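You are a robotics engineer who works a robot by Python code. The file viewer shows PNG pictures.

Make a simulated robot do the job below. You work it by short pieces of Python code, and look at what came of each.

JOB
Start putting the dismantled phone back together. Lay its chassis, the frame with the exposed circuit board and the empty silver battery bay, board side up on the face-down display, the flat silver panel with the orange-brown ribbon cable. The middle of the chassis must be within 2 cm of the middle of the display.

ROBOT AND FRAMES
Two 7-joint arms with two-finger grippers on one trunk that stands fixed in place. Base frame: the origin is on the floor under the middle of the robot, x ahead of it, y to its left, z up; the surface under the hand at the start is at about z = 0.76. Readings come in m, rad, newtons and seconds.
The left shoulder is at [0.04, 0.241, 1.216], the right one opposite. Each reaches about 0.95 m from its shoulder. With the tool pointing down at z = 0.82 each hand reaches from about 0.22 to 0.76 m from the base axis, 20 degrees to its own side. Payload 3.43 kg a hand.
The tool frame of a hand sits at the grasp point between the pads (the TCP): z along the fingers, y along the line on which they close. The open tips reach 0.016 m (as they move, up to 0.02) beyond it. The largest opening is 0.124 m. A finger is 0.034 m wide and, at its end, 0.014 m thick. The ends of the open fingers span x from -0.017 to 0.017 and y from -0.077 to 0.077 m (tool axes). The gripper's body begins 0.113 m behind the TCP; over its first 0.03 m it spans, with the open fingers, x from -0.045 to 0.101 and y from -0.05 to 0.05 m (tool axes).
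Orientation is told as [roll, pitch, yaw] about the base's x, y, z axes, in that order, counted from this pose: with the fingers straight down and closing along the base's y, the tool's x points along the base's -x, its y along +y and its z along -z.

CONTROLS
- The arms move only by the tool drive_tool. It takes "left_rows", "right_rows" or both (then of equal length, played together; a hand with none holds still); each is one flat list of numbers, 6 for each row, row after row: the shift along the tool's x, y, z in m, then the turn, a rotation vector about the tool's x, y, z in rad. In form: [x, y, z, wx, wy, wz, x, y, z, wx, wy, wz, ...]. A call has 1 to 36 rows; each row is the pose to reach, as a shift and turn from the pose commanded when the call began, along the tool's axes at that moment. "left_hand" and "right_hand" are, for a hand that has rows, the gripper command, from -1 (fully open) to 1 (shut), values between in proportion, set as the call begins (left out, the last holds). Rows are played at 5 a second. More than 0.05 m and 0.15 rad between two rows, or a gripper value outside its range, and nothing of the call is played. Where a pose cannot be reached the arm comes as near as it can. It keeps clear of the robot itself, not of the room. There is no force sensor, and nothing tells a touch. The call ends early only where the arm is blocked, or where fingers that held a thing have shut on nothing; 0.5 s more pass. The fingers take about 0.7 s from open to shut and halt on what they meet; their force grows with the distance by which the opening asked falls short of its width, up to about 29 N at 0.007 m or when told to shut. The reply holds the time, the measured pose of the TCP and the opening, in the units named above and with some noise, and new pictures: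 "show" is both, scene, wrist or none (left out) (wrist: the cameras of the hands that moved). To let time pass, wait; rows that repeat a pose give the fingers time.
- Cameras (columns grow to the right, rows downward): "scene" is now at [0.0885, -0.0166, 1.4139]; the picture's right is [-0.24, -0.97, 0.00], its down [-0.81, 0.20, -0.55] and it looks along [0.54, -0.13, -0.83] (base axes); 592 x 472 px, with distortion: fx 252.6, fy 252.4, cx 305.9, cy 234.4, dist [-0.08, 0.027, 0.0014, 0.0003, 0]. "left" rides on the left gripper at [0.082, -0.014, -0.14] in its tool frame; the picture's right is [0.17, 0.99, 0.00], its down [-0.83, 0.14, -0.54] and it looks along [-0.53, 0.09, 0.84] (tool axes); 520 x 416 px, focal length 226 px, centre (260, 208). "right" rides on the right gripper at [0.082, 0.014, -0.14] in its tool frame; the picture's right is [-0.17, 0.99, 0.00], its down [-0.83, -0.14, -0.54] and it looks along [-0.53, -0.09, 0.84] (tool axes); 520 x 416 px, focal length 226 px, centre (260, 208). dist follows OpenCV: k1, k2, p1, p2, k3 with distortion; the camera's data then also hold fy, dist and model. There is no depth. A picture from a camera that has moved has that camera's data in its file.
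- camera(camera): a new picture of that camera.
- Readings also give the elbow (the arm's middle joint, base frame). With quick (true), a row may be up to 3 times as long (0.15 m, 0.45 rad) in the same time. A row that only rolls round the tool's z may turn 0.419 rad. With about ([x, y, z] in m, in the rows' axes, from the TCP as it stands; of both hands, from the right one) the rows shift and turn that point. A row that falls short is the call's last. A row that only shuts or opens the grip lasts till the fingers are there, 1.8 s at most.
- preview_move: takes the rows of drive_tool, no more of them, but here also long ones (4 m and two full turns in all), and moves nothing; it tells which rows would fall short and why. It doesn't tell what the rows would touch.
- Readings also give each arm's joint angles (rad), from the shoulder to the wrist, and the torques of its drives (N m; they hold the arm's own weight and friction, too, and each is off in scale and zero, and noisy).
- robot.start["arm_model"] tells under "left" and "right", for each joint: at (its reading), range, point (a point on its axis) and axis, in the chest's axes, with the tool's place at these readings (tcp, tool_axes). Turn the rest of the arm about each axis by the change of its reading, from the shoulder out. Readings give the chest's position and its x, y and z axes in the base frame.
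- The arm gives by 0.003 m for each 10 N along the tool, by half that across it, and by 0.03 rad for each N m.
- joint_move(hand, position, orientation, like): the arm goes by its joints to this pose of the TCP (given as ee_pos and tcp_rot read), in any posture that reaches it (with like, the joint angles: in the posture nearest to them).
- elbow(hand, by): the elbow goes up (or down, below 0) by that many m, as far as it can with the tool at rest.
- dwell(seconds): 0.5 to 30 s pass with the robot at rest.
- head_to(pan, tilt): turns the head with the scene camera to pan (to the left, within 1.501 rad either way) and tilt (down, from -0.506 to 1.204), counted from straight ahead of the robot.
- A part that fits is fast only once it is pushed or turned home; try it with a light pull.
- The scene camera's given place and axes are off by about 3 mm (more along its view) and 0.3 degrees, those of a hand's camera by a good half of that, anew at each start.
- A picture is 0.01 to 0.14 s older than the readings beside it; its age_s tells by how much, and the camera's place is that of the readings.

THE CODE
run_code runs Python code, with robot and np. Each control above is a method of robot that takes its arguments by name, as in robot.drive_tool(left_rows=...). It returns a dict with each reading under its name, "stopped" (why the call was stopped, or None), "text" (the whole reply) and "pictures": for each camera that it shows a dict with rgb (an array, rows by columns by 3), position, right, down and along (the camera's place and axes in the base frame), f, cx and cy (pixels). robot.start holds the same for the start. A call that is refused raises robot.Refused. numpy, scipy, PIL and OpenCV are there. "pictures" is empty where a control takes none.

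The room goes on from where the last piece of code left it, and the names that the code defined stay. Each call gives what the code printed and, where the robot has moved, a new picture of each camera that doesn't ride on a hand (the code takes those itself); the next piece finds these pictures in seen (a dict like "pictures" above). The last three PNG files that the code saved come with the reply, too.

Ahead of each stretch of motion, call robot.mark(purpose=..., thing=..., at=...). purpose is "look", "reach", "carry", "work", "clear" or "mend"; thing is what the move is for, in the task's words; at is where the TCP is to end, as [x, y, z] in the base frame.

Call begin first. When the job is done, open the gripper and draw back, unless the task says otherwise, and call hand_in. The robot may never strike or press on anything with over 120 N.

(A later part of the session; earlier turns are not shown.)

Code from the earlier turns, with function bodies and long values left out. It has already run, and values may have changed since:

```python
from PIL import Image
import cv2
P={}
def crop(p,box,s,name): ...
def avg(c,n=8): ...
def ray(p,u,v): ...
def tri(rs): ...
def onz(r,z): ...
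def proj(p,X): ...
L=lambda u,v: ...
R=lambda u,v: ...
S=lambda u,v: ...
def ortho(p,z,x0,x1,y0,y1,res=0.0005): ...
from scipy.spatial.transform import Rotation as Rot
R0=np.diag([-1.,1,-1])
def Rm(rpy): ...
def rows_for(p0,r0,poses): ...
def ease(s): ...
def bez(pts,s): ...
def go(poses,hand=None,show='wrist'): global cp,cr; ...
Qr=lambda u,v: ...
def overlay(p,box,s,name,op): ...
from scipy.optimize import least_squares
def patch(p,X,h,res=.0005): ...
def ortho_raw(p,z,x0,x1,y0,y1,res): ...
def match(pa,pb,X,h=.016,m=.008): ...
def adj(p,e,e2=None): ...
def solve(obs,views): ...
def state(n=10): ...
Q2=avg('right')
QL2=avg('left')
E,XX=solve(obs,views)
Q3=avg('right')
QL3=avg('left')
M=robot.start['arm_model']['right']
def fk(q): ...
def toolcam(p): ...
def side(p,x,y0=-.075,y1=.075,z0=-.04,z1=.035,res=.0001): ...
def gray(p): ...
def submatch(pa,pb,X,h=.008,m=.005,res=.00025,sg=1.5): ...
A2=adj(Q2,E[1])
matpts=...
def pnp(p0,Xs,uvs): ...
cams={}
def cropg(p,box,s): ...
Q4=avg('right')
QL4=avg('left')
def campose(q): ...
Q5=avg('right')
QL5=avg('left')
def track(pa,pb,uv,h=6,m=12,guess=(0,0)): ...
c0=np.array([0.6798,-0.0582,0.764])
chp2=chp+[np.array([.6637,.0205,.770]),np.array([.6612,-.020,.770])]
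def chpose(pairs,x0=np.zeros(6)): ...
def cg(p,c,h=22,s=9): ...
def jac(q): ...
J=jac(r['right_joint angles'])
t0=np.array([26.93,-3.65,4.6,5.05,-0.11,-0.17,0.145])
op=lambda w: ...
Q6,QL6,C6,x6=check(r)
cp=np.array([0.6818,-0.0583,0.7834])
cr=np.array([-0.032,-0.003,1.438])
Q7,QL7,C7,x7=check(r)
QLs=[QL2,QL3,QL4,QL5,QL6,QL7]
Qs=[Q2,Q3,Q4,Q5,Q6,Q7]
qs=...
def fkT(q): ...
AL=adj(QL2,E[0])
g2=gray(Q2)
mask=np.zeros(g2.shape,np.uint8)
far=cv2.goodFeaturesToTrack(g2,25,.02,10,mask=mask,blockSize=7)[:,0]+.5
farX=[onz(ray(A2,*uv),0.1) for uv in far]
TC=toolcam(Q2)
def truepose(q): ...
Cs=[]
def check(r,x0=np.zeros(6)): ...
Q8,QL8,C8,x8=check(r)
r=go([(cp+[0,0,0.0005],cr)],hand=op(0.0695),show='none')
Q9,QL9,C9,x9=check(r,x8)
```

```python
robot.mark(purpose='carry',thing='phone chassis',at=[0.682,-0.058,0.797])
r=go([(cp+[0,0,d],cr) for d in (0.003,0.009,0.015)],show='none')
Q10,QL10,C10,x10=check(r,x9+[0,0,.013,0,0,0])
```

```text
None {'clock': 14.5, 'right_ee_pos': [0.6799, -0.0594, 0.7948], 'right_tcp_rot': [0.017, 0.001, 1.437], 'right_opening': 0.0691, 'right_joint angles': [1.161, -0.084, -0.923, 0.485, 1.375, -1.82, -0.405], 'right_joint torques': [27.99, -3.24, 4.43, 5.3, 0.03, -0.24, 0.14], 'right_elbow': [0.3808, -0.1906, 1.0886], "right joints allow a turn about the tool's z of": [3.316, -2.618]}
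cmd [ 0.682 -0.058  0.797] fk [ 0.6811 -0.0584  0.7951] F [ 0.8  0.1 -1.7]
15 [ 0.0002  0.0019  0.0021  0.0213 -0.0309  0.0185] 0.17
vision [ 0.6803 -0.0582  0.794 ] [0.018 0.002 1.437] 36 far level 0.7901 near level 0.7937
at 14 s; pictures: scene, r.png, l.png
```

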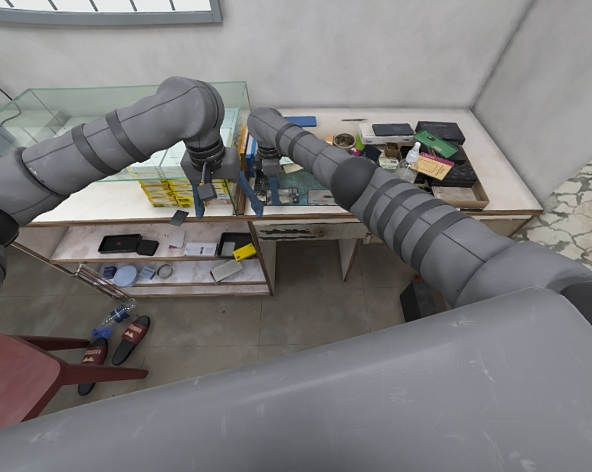

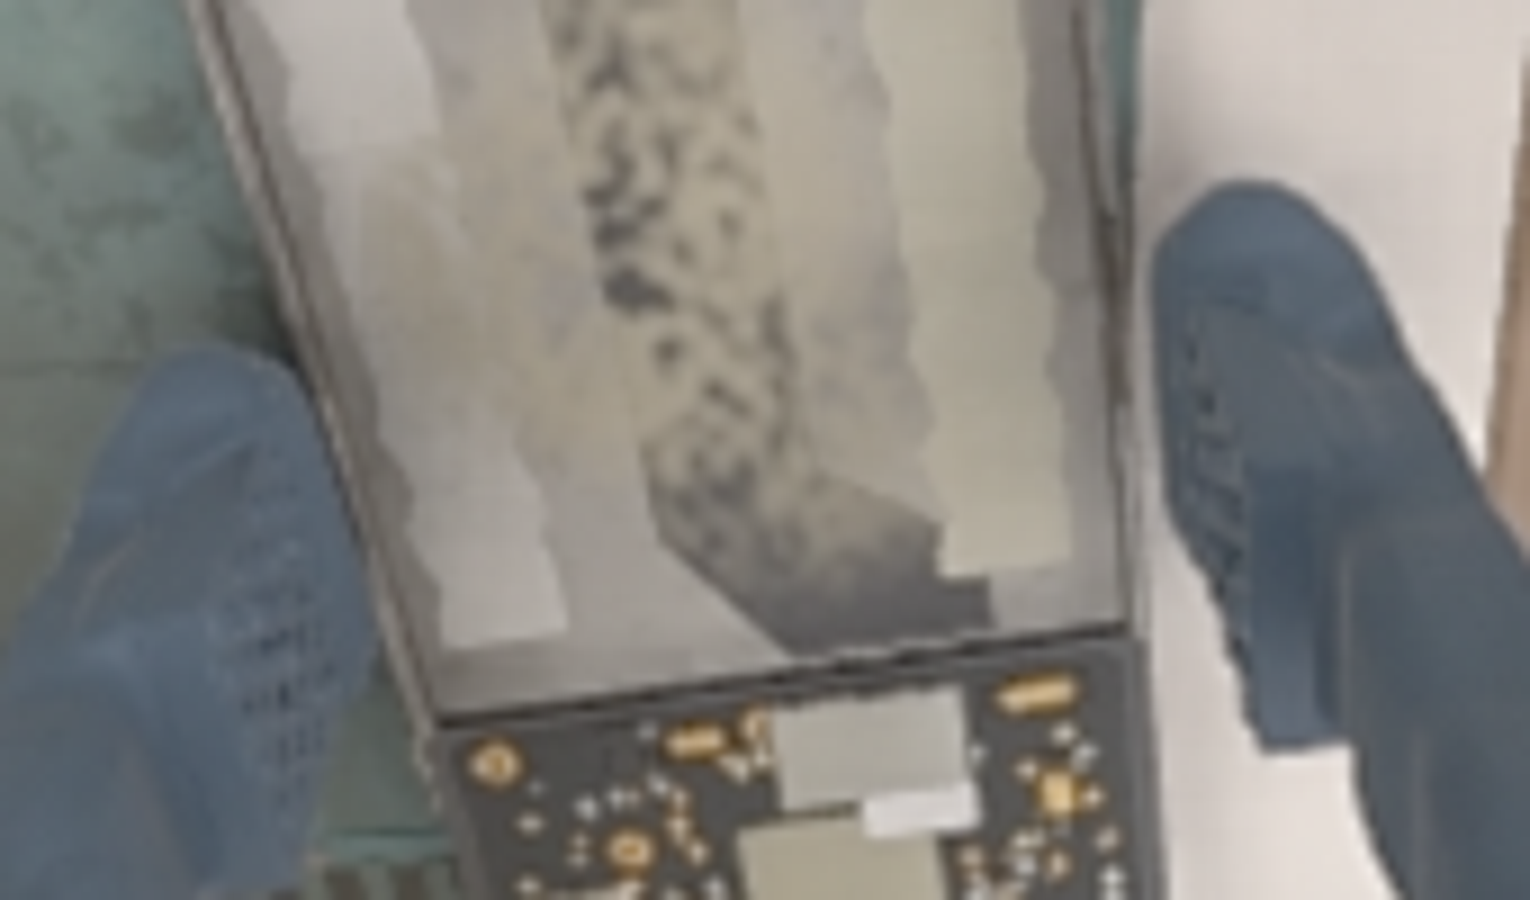

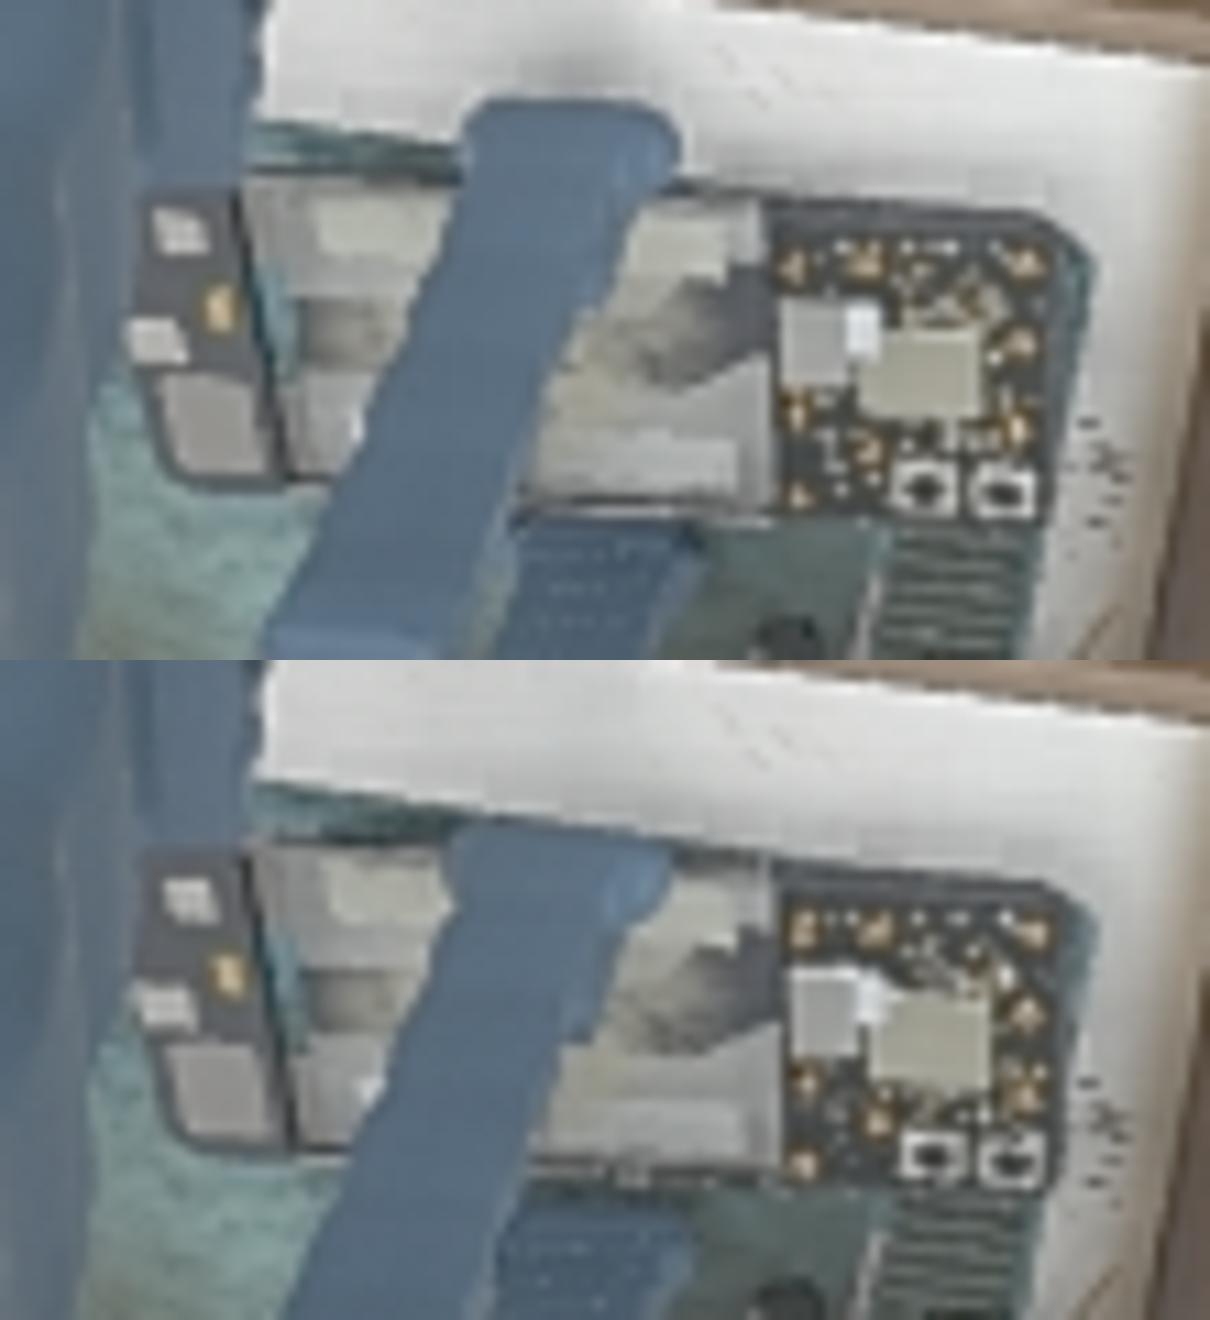

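```python
AR=adj(P['right'],E[1]); AL0=adj(P['left'],E[0]); AQ=cams['Q']; AS=adj(P['scene'],E[2])
th=-0.219; en=np.array([np.cos(th),np.sin(th),0]); et=np.array([-np.sin(th),np.cos(th),0])
def orth2(p,z,n0,n1,t0_,t1,res=.0003,gam=.7):
    ns=np.arange(n1,n0,-res); ts=np.arange(t1,t0_,-res)
    X=ns[:,None,None]*en+ts[None,:,None]*et+[0,0,z]; u,v=proj(p,X)
    im=cv2.remap(np.asarray(p['rgb']).astype(np.float32),(u-.5).astype(np.float32),(v-.5).astype(np.float32),cv2.INTER_CUBIC)
    im=(255*np.clip(im/255,0,1)**gam).astype(np.uint8)
    for n in np.arange(np.ceil(n0/.02)*.02,n1,.02):
        k=int(round((n1-n)/res)); cv2.line(im,(0,k),(12,k),(255,0,0),1); cv2.putText(im,'%.2f'%n,(14,k+4),0,.4,(255,0,0))
    for t in np.arange(np.ceil(t0_/.02)*.02,t1,.02):
        k=int(round((t1-t)/res)); cv2.line(im,(k,0),(k,12),(255,0,0),1); cv2.putText(im,'%.2f'%t,(k-15,24),0,.4,(255,0,0))
    return im
print('chassis n,t',c0@en,c0@et,'display',np.array([.636,-.242,0])@en,np.array([.636,-.242,0])@et)
for nm,p in (('L',AL0),('R',AR),('Q',AQ),('Q2',A2),('S',AS)): print(nm,round(p['position']@en,4),round(p['position']@et,4),round(p['position'][2],4))
Image.fromarray(np.hstack([orth2(p,.762,.54,.66,.10,.14,.00012) for p in (AL0,AR,AQ,AS)])).save('a.png')
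Image.fromarray(np.hstack([orth2(p,.762,.54,.66,.02,.06,.00012) for p in (AR,AQ,A2,AS)])).save('b.png')
Image.fromarray(np.vstack([orth2(p,.764,.54,.80,-.24,.24,.0004) for p in (AL0,AR)])).save('c.png')
```

```text
chassis n,t 0.6762072673112154 0.09087910450427217 display 0.6733846366924606 -0.09804657600631923
L 0.3795 0.159 1.1049
R 0.543 -0.1993 1.1411
Q 0.6691 0.0076 0.9644
Q2 0.6663 0.0081 0.9249
S 0.0873 0.0016 1.4185
at 14 s; pictures: a.png, b.png, c.png
```

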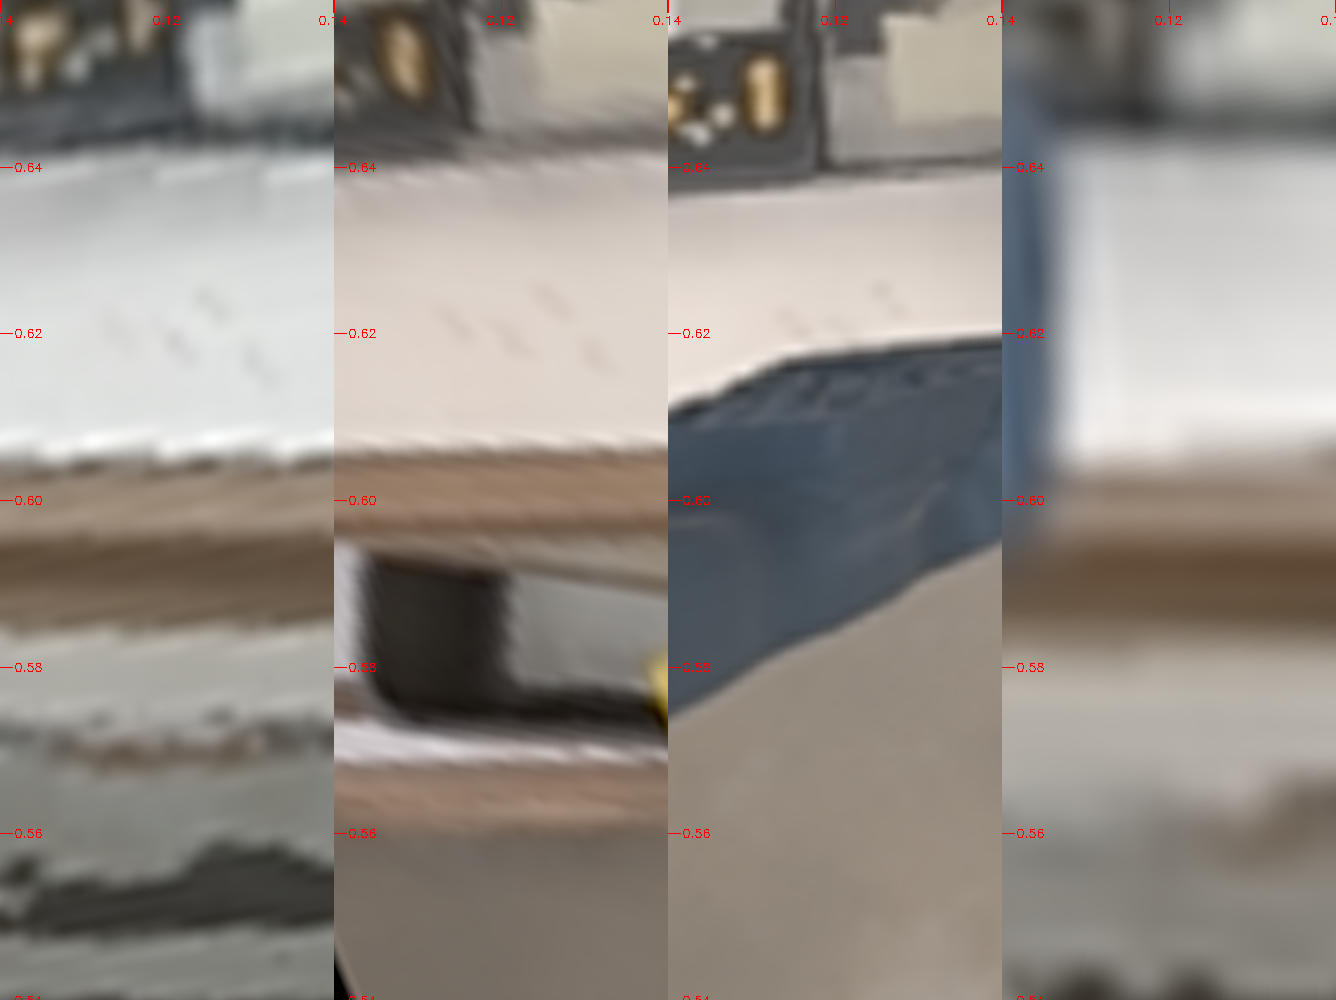

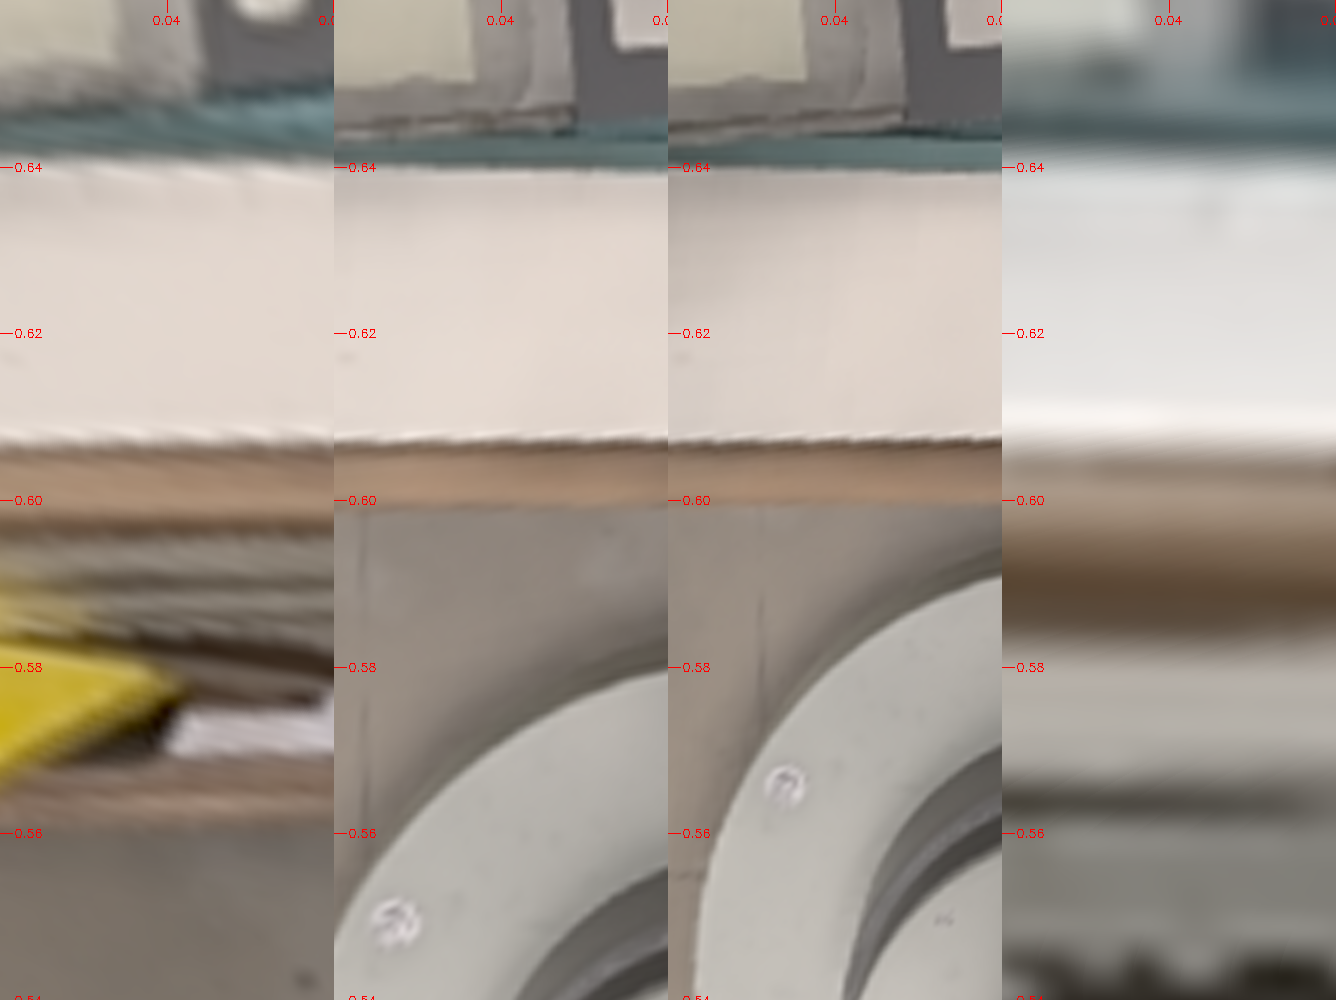

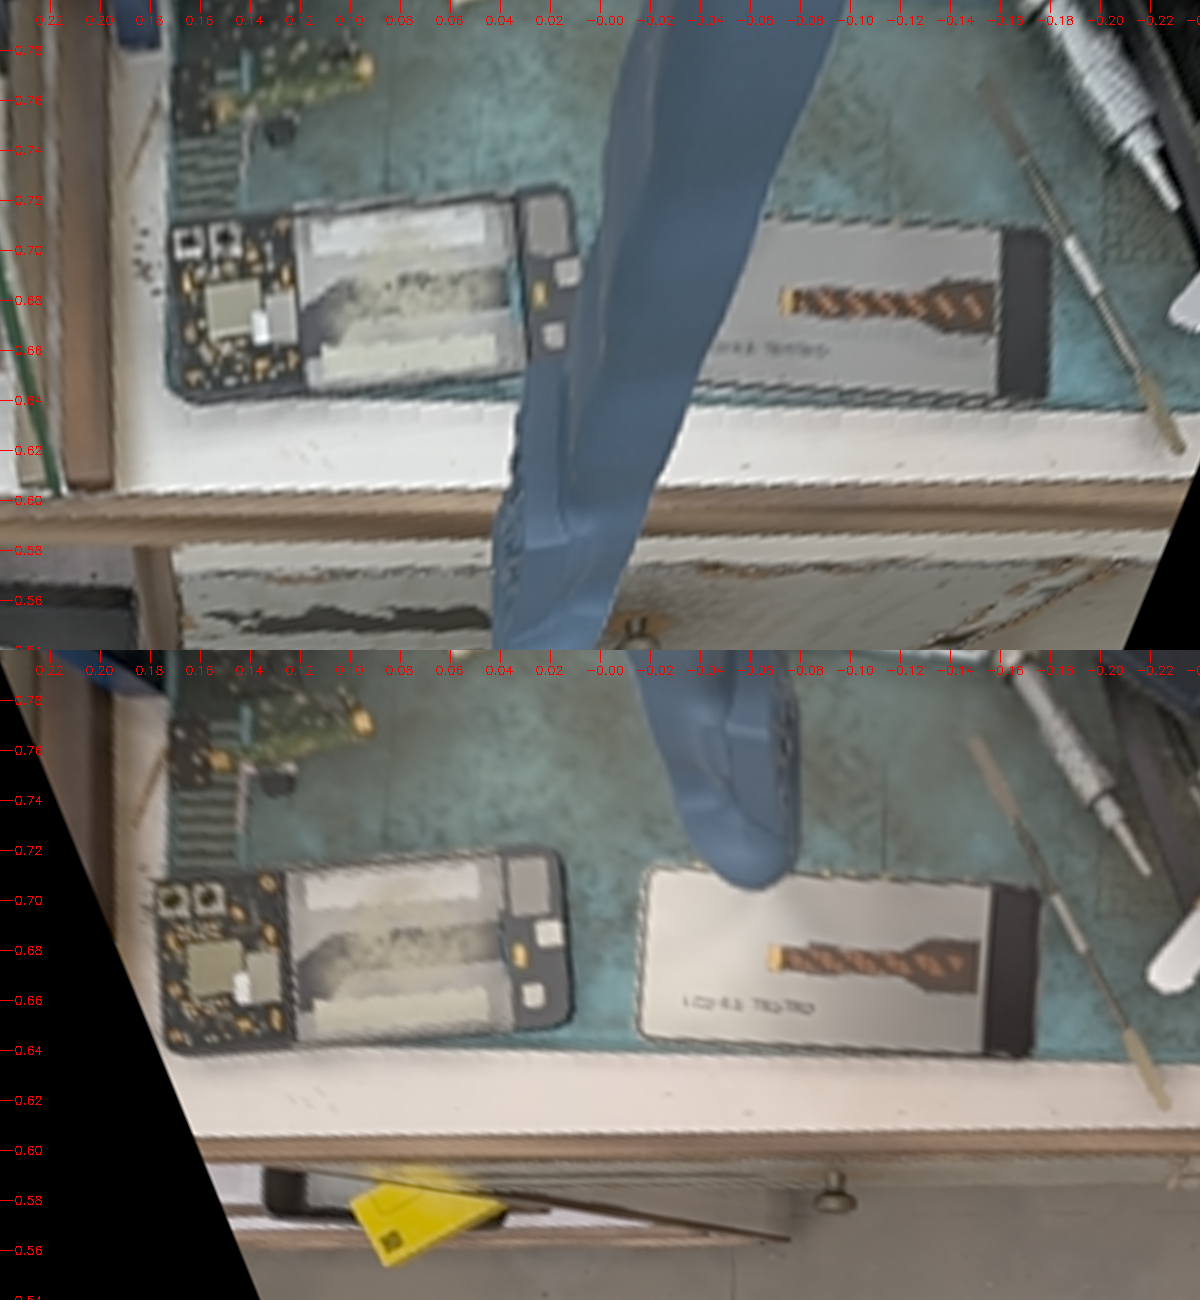

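```python
x10=chpose([(A2,C10),(AL,dict(AL,rgb=QL10['rgb']))],x9)
cp=np.array([0.6803,-0.0582,0.7945]); cr=np.array([0.018,0.002,1.437])
cc=c0+x10[:3]; yaw=1.437; u=np.array([np.sin(yaw),-np.cos(yaw),0])
D=(cc@en-0.632)/(u@en); print(cc,D)
def far_pose(s,level,roll):
    rp=np.array([roll,0,yaw]); tip=np.array([cc[0],cc[1],level-0.0185])+u*(0.045-s)
    return tip-Rm(rp)@[0,-0.045,0.0185],rp
poses=[far_pose(0,.7932,.014),far_pose(0,.791,.008),far_pose(0,.787,.003),far_pose(.001,.7842,0)]
n=8
for i in range(1,n+1):
    s=.001+(D-.001)*np.sin(np.pi/2*i/n)**1.3
    poses.append(far_pose(s,.7832,-np.interp(D-s,[0,.008,D],[.06,.025,0])))
robot.mark(purpose='mend',thing='phone chassis',at=[float(v) for v in poses[-1][0]])
r=go(poses,hand=op(0.079),show='none')
Q11=avg('right',3); QL11=avg('left',3)
Image.fromarray(cropg(Q11,(110,0,400,290),4)).save('r.png')
Image.fromarray(cropg(QL11,(130,170,270,280),9)).save('l.png')
print(cp,cr,fk(r['right_joint angles']))
```

```text
20 [ 0.0013  0.0013  0.0003 -0.0012 -0.0024 -0.0015] 0.08
[ 0.68111162 -0.05692193  0.76426955] 0.04537449282281472
None {'clock': 17.3, 'right_ee_pos': [0.6364, -0.0496, 0.7825], 'right_tcp_rot': [-0.066, -0.002, 1.436], 'right_opening': 0.0793, 'right_joint angles': [0.967, 0.089, -0.953, 1.025, 1.372, -1.958, -0.091], 'right_joint torques': [22.76, -3.41, 5.98, 5.36, 0.16, -0.25, 0.16], 'right_elbow': [0.3534, -0.2499, 1.0214], "right joints allow a turn about the tool's z of": [3.142, -2.793]}
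[ 0.63512348 -0.05073191  0.78046833] [-0.06   0.     1.437] [ 0.63608749 -0.04993148  0.78210133]
at 17 s; pictures: scene, r.png, l.png
```

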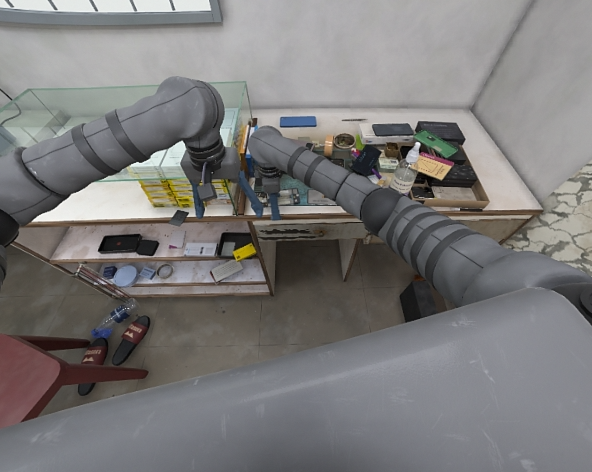

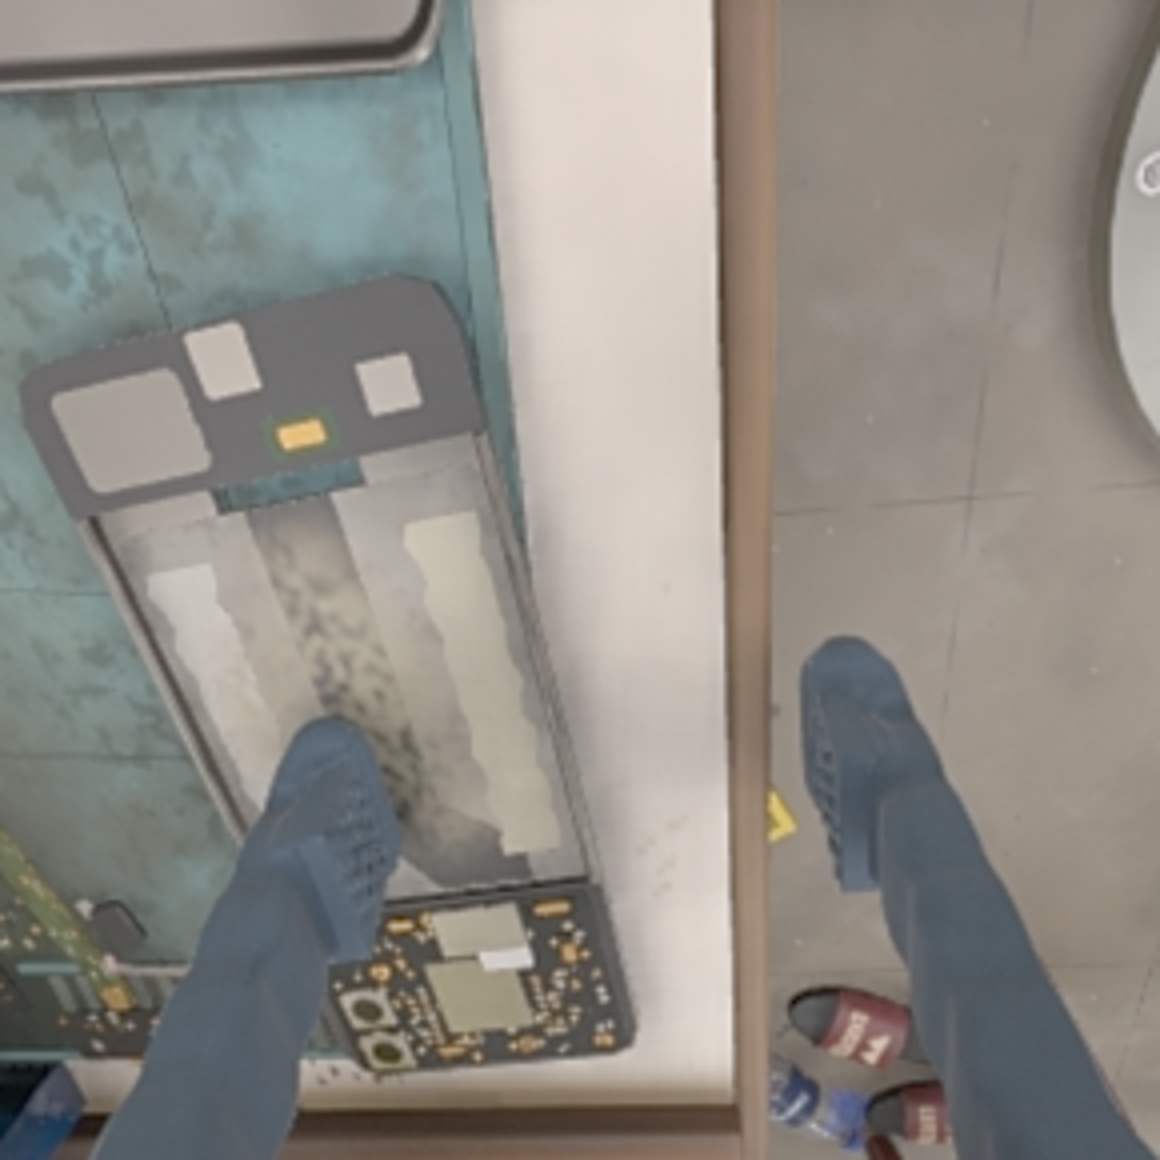

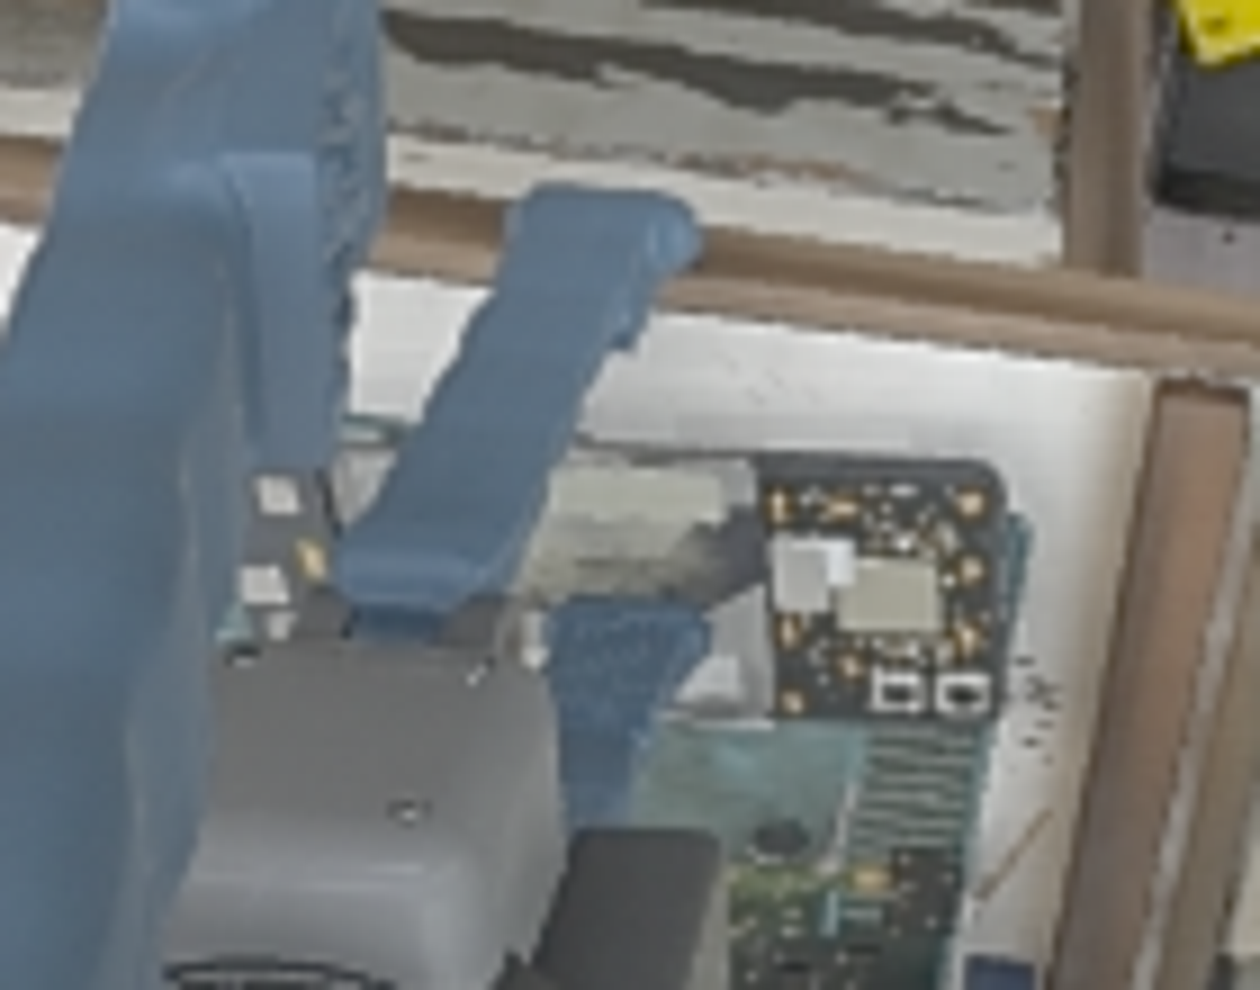

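```python
ua=np.array([np.cos(-.135),np.sin(-.135),0]); va=np.array([-np.sin(-.135),np.cos(-.135),0])
def strip(p,z,a0,a1,b0,b1,res=.0001):
    a=np.arange(a1,a0,-res); b=np.arange(b1,b0,-.0003)
    X=np.array([c0[0],c0[1],z])+a[:,None,None]*ua+b[None,:,None]*va; uu,vv=proj(p,X)
    return cv2.remap(np.asarray(p['rgb']).astype(np.float32),(uu-.5).astype(np.float32),(vv-.5).astype(np.float32),cv2.INTER_CUBIC)
def zscan(pa,pb,box):
    zs=np.arange(.758,.778,.0002); cs=[]
    for z in zs:
        A,B=[strip(p,z,*box,res=.0003).mean(2) for p in (pa,pb)]
        A,B=[cv2.GaussianBlur(g,(0,0),2)-cv2.GaussianBlur(g,(0,0),12) for g in (A,B)]
        cs.append(np.corrcoef(A.ravel(),B.ravel())[0,1])
    return round(zs[np.argmax(cs)],4),round(max(cs),2)
for nm,box in {'floor':(-.027,.027,-.048,.022),'mat far':(.045,.09,-.07,-.02),'block':(-.005,.03,-.078,-.061),'board':(-.03,.03,.036,.076),'desk':(-.062,-.045,.012,.04)}.items():
    print(nm,zscan(AL0,AQ,box),zscan(AL0,AR,box))
cols=[]
for p in (AL0,AR,AQ,A2,AS):
    for b0,b1 in ((-.04,.015),(-.072,-.062),(.04,.06)):
        m=strip(p,.764,-.046,.052,b0,b1).mean(1); cols.append(np.repeat(m[:,None],90 if b0==-.04 else 50,1))
    cols.append(np.zeros((len(m),10,3)))
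    print(((p['position']-c0)@ua)/(p['position'][2]-.764))
im=(255*np.clip(np.hstack(cols)/255,0,1)**.7).astype(np.uint8)
for a in np.arange(-.045,.051,.005):
    k=int(round((.052-a)/.0001)); cv2.line(im,(0,k),(10,k),(255,0,0),1); cv2.putText(im,'%d'%round(a*1000),(12,k+4),0,.4,(255,0,0))
Image.fromarray(im).save('a.png')
Image.fromarray(cropg(Q11,(150,150,350,250),8)).save('r.png')
Image.fromarray(np.hstack([cropg(P['left'],(130,150,180,240),10),cropg(P['left'],(328,175,378,265),10)])).save('l.png')
```

```text
floor (np.float64(0.7674), np.float64(0.85)) (np.float64(0.7672), np.float64(0.93))
mat far (np.float64(0.7648), np.float64(0.76)) (np.float64(0.7644), np.float64(0.9))
block (np.float64(0.7718), np.float64(0.93)) (np.float64(0.7716), np.float64(0.95))
board (np.float64(0.7708), np.float64(0.7)) (np.float64(0.7708), np.float64(0.82))
desk (np.float64(0.7616), np.float64(0.18)) (np.float64(0.7614), np.float64(0.88))
-0.8505486626273355
-0.41640478187590574
-0.07030394515647002
-0.10478262931666552
-0.9079536488627133
at 17 s; pictures: a.png, r.png, l.png
```

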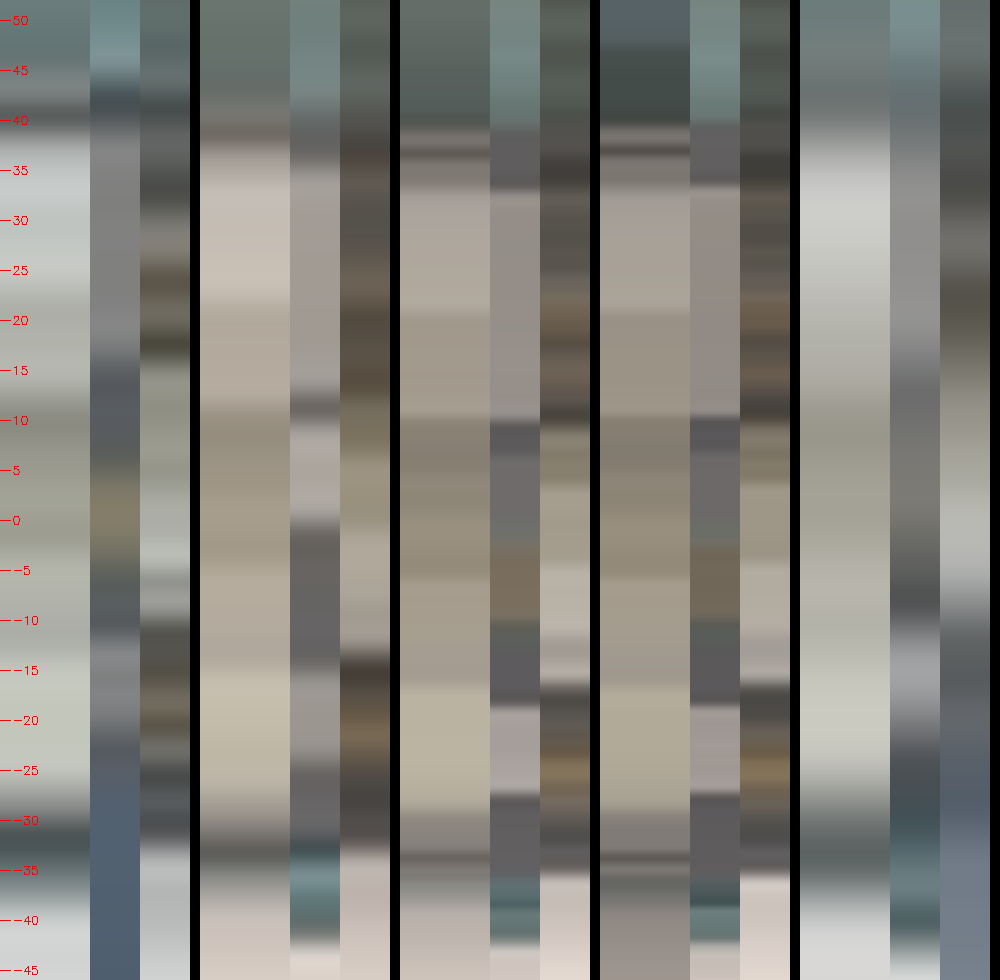

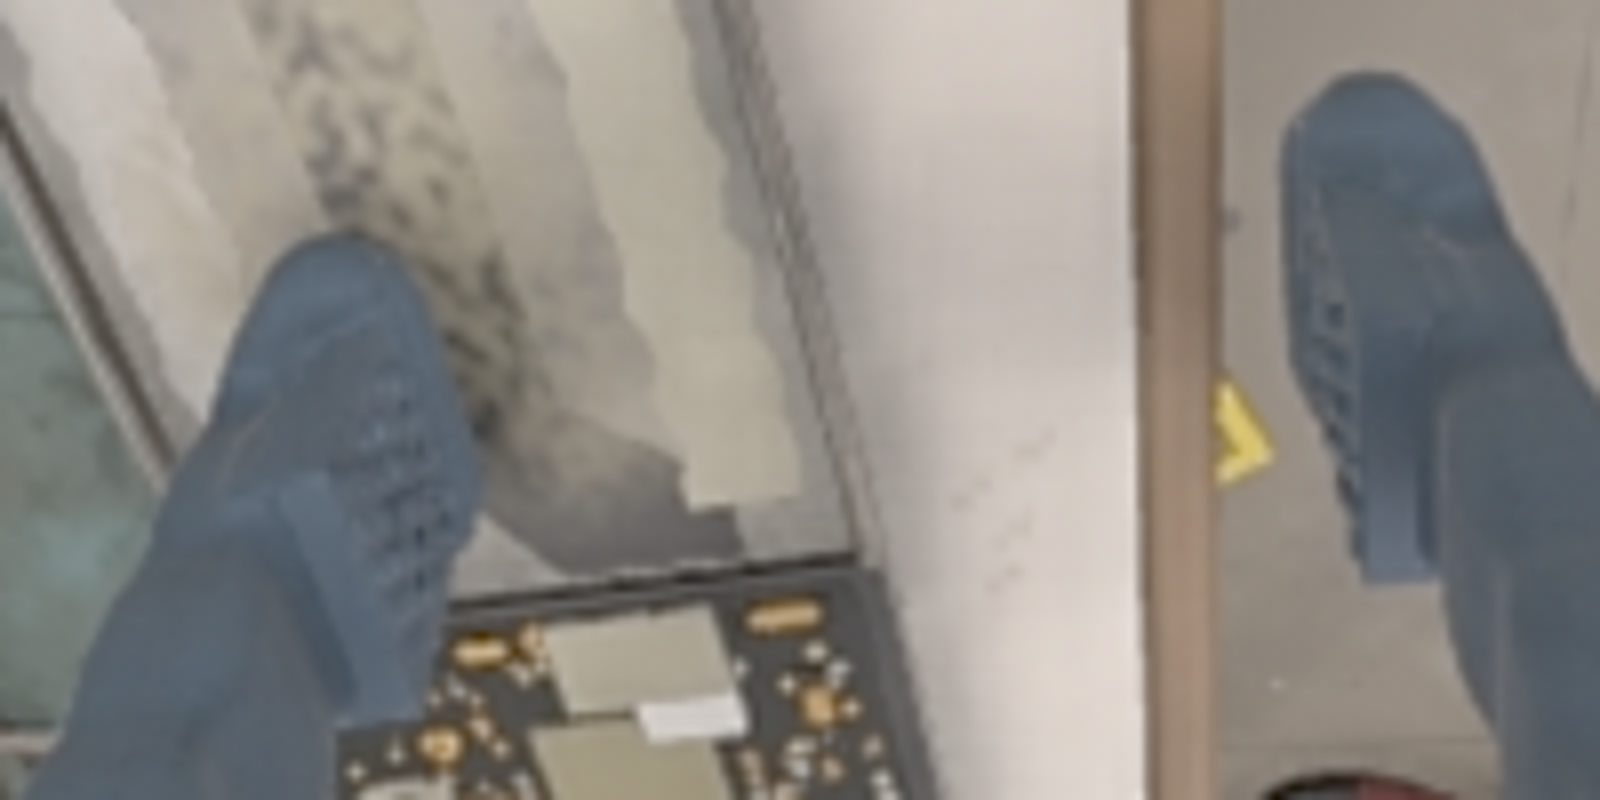

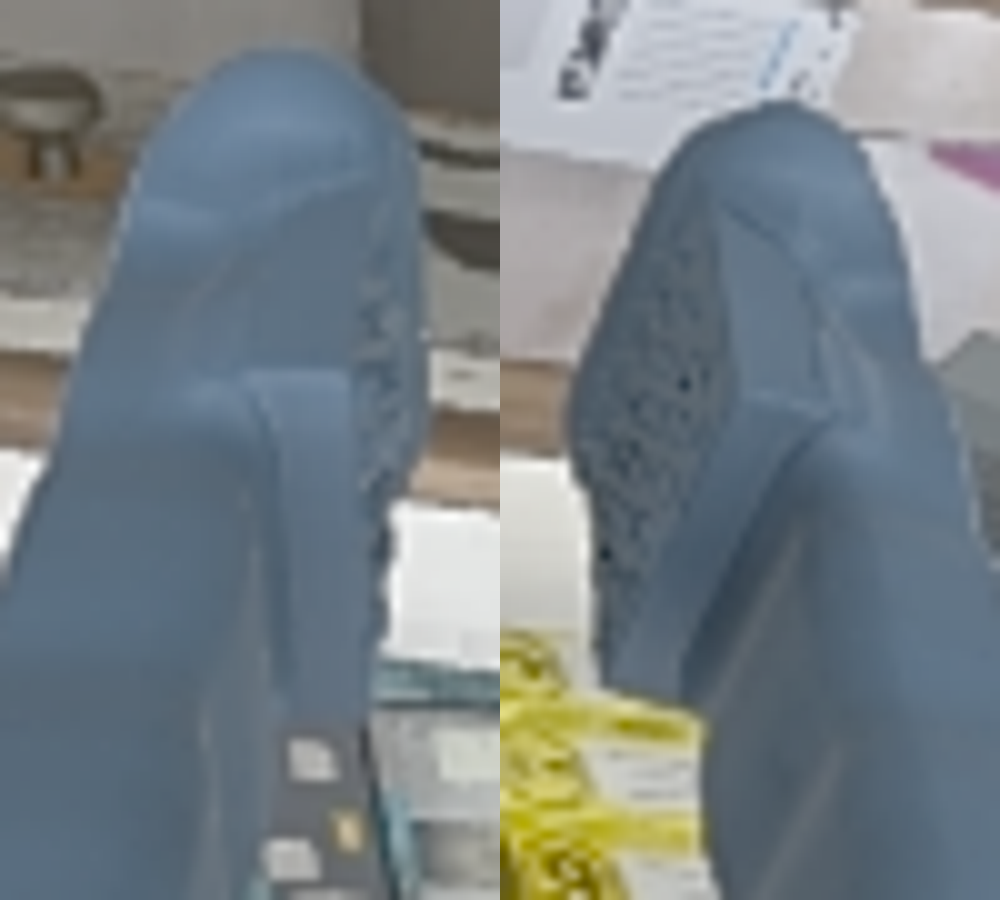

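```python
def moved(p,x):
    # the camera as seen from the chassis's first place
    Rr=Rot.from_rotvec(x[3:]).as_matrix(); q=dict(p)
    q['position']=c0+Rr.T@(p['position']-c0-x[:3])
    for k in ('right','down','along'): q[k]=Rr.T@p[k]
    return q
place=lambda x,X: c0+x[:3]+Rot.from_rotvec(x[3:]).apply(X-c0)
def chpose2(pairs,x0,m=.007):
    x=np.array(x0,float)
    for it in range(2):
        data=[]
        for ca,cb in pairs:
            mb=moved(cb,x)
            for X in chp2:
                Y,c=submatch(ca,mb,X,h=.007,m=m if it==0 else .003,sg=3)
                if c>.8: data.append((cb,X,np.array(proj(mb,Y))))
        f=lambda x:np.concatenate([np.array(proj(cb,place(x,X)))-w for cb,X,w in data])
        so=least_squares(f,x,loss='soft_l1',f_scale=.3,x_scale=[.001]*3+[.01]*3); x=so.x
    print('chassis',len(data),x.round(4),np.median(abs(so.fun)).round(2)); return x
def campose2(q):
    B=adj(q,E[1]); Xs=[];uv=[]
    for X in matpts:
        Y,c=submatch(A2,B,X,h=.006)
        if c>.85: Xs.append(X); uv.append(proj(B,Y))
    c=B
    if Xs:
        f=lambda e:np.r_[(np.array(proj(adj(B,e),np.array(Xs))).T-np.array(uv)).ravel()/.15,e[:3]/.001,e[3:]/.0012]
        c=adj(B,least_squares(f,np.zeros(6),x_scale=.001,loss='soft_l1').x)
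    Bc=np.stack([c['right'],c['down'],c['along']],1); Bt=np.stack([TC['right'],TC['down'],TC['along']],1)
    Rt=Bc@Bt.T; return c,c['position']-Rt@TC['position'],Rt,len(Xs)
cm=c0+0.001*ua+[0,0,0.0002]
def look(x0,q=None,ql=None,save=True):
    q=q or avg('right',2); ql=ql or avg('left',2)
    if save:
        Image.fromarray(cropg(q,(110,0,400,290),4)).save('r.png'); Image.fromarray(cropg(ql,(120,150,280,280),8)).save('l.png')
    c,tt,Rt,n=campose2(q); print('tcp vision',tt.round(4),Rot.from_matrix(Rt@R0).as_euler('xyz').round(3),n,'cmd',cp.round(4),cr.round(3))
    x=chpose2([(A2,c),(AL,dict(AL,rgb=ql['rgb']))],x0); m=place(x,cm)
    print('middle',m.round(4),'n,t',round(m@en,4),round(m@et,4),'yaw',round(np.pi/2-.135+x[5],3))
    for nm,s in (('far',1),('near',-1)): print(nm,'rail top in tool',(Rt.T@(place(x,cm+s*.03625*ua+[0,0,.0074])-tt)).round(4),'tip z',round((tt+Rt@[0,-s*.043,.018])[2],4))
    return q,ql,x,tt,Rt
_,_,x11,tt,Rt=look([-.005,0,0,0,0,.05],Q11,QL11,False)
for a in ((x9,Q9,QL9),(x8,Q8,QL8),(x7,Q7,QL7),(x6,Q6,QL6),(x7,Q5,QL5),(x6,Q4,QL4),(x6,Q3,QL3)): print(); look(*a,False)
```

```text
tcp vision [ 0.6358 -0.05    0.7815] [-0.065 -0.003  1.436] 14 cmd [ 0.6351 -0.0507  0.7805] [-0.06   0.     1.437]
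chassis 17 [-0.0052  0.001  -0.0002  0.0044  0.0044  0.0364] 0.12
middle [ 0.6756 -0.0573  0.764 ] n,t 0.6719 0.0909 yaw 1.472
far rail top in tool [ 0.0006 -0.0759  0.0153] tip z 0.7664
near rail top in tool [ 0.0032 -0.0036  0.0102] tip z 0.7608

tcp vision [ 0.6828 -0.0573  0.783 ] [0.008 0.    1.438] 13 cmd [ 0.6351 -0.0507  0.7805] [-0.06   0.     1.437]
chassis 20 [ 0.0024  0.0013  0.0003  0.004   0.0043 -0.0038] 0.11
middle [ 0.6832 -0.0571  0.7645] n,t 0.6793 0.0927 yaw 1.432
far rail top in tool [-0.0001 -0.0367  0.0109] tip z 0.7646
near rail top in tool [-0.0005  0.0358  0.0112] tip z 0.7653

tcp vision [ 0.6827 -0.0575  0.7828] [1.000e-03 3.000e-03 1.438e+00] 14 cmd [ 0.6351 -0.0507  0.7805] [-0.06   0.     1.437]
chassis 18 [ 0.002   0.0012  0.0069  0.0326  0.2017 -0.0018] 0.08
middle [ 0.6828 -0.0571  0.7709] n,t 0.6789 0.0926 yaw 1.434
far rail top in tool [-0.0003 -0.0371  0.0119] tip z 0.7647
near rail top in tool [-0.0005  0.0339 -0.0027] tip z 0.7648

tcp vision [ 0.6803 -0.0574  0.786 ] [-0.032 -0.004  1.438] 14 cmd [ 0.6351 -0.0507  0.7805] [-0.06   0.     1.437]
chassis 21 [ 0.0011  0.0012  0.0018  0.0116  0.0567 -0.0029] 0.11
middle [ 0.6819 -0.0571  0.7659] n,t 0.6781 0.0924 yaw 1.433
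far rail top in tool [-0.0002 -0.0377  0.016 ] tip z 0.7694
near rail top in tool [-0.0006  0.0345  0.0095] tip z 0.7666

tcp vision [ 0.681  -0.0579  0.783 ] [-0.03  -0.004  1.439] 14 cmd [ 0.6351 -0.0507  0.7805] [-0.06   0.     1.437]
chassis 19 [ 0.0016  0.0005  0.0003  0.0012  0.0036 -0.0026] 0.12
middle [ 0.6824 -0.0579  0.7645] n,t 0.6787 0.0918 yaw 1.433
far rail top in tool [ 0.0001 -0.0373  0.0124] tip z 0.7663
near rail top in tool [-0.0003  0.0351  0.01  ] tip z 0.7638

tcp vision [ 0.6806 -0.0581  0.7867] [-0.022 -0.003  1.44 ] 14 cmd [ 0.6351 -0.0507  0.7805] [-0.06   0.     1.437]
chassis 20 [ 0.0014  0.0005  0.0019  0.0117  0.0595 -0.0016] 0.1
middle [ 0.6822 -0.0578  0.766 ] n,t 0.6785 0.0918 yaw 1.434
far rail top in tool [-0.0002 -0.0378  0.0163] tip z 0.7696
near rail top in tool [-0.0006  0.0345  0.0103] tip z 0.7677

tcp vision [ 0.68  -0.059  0.782] [-7.000e-03 -1.000e-03  1.439e+00] 14 cmd [ 0.6351 -0.0507  0.7805] [-0.06   0.     1.437]
chassis 21 [-0.0003  0.     -0.      0.0011 -0.0007  0.0026] 0.06
middle [ 0.6805 -0.0583  0.7642] n,t 0.6769 0.0909 yaw 1.438
far rail top in tool [-0.0007 -0.0365  0.0106] tip z 0.7643
near rail top in tool [-0.0007  0.036   0.0102] tip z 0.7637

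tcp vision [ 0.6797 -0.0578  0.7891] [-1.000e-03 -2.000e-03  1.441e+00] 14 cmd [ 0.6351 -0.0507  0.7805] [-0.06   0.     1.437]
chassis 19 [-0.0004 -0.     -0.0001 -0.0065 -0.009   0.0021] 0.09
middle [ 0.6804 -0.0584  0.7641] n,t 0.6768 0.0908 yaw 1.438
far rail top in tool [ 0.0006 -0.0369  0.0173] tip z 0.7712
near rail top in tool [0.0004 0.0356 0.018 ] tip z 0.7711
at 17 s; pictures: none, as the robot has not moved
```

```python
cc=place(x11,cm); yaw=1.472; u=np.array([np.sin(yaw),-np.cos(yaw),0])
def far_pose(s,tipz,roll):
    rp=np.array([roll,0,yaw]); tip=np.array([cc[0],cc[1],tipz])+u*(0.043-s)
    return tip-Rm(rp)@[0,-0.043,0.018],rp
poses=[far_pose(*a) for a in ((.038,.773,-.05),(.028,.779,-.035),(.012,.780,-.02),(.001,.778,-.005),(-.001,.773,0),(-.001,.767,.003),(-.001,.7638,.005),(0,.7632,.005),(.003,.7632,.005),(.007,.7632,.005),(.011,.7632,.005))]
poses[0][1][2]=1.445; poses[1][1][2]=1.455; poses[2][1][2]=1.465
robot.mark(purpose='mend',thing='phone chassis',at=[float(v) for v in poses[-1][0]])
r=go(poses,show='none')
Q12,QL12,x12,tt,Rt=look(x11+[-.006,0,0,0,0,0])
```

```text
None {'clock': 19.9, 'right_ee_pos': [0.668, -0.0551, 0.7871], 'right_tcp_rot': [-0.018, -0.004, 1.471], 'right_opening': 0.0801, 'right_joint angles': [1.073, -0.009, -0.922, 0.714, 1.361, -1.874, -0.316], 'right_joint torques': [18.34, -4.44, 3.57, 3.51, 1.07, -0.33, 0.13], 'right_elbow': [0.3753, -0.2124, 1.0557], "right joints allow a turn about the tool's z of": [3.316, -2.618]}
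tcp vision [ 0.6676 -0.0553  0.7866] [-0.016 -0.003  1.474] 14 cmd [ 0.6647 -0.0562  0.7814] [0.005 0.    1.472]
chassis 18 [-0.0055  0.001   0.0001  0.0036  0.0045  0.038 ] 0.07
middle [ 0.6753 -0.0573  0.7643] n,t 0.6716 0.0908 yaw 1.474
far rail top in tool [ 0.0013 -0.0439  0.0157] tip z 0.7692
near rail top in tool [0.0013 0.0286 0.0143] tip z 0.7679
at 20 s; pictures: scene, r.png, l.png
```

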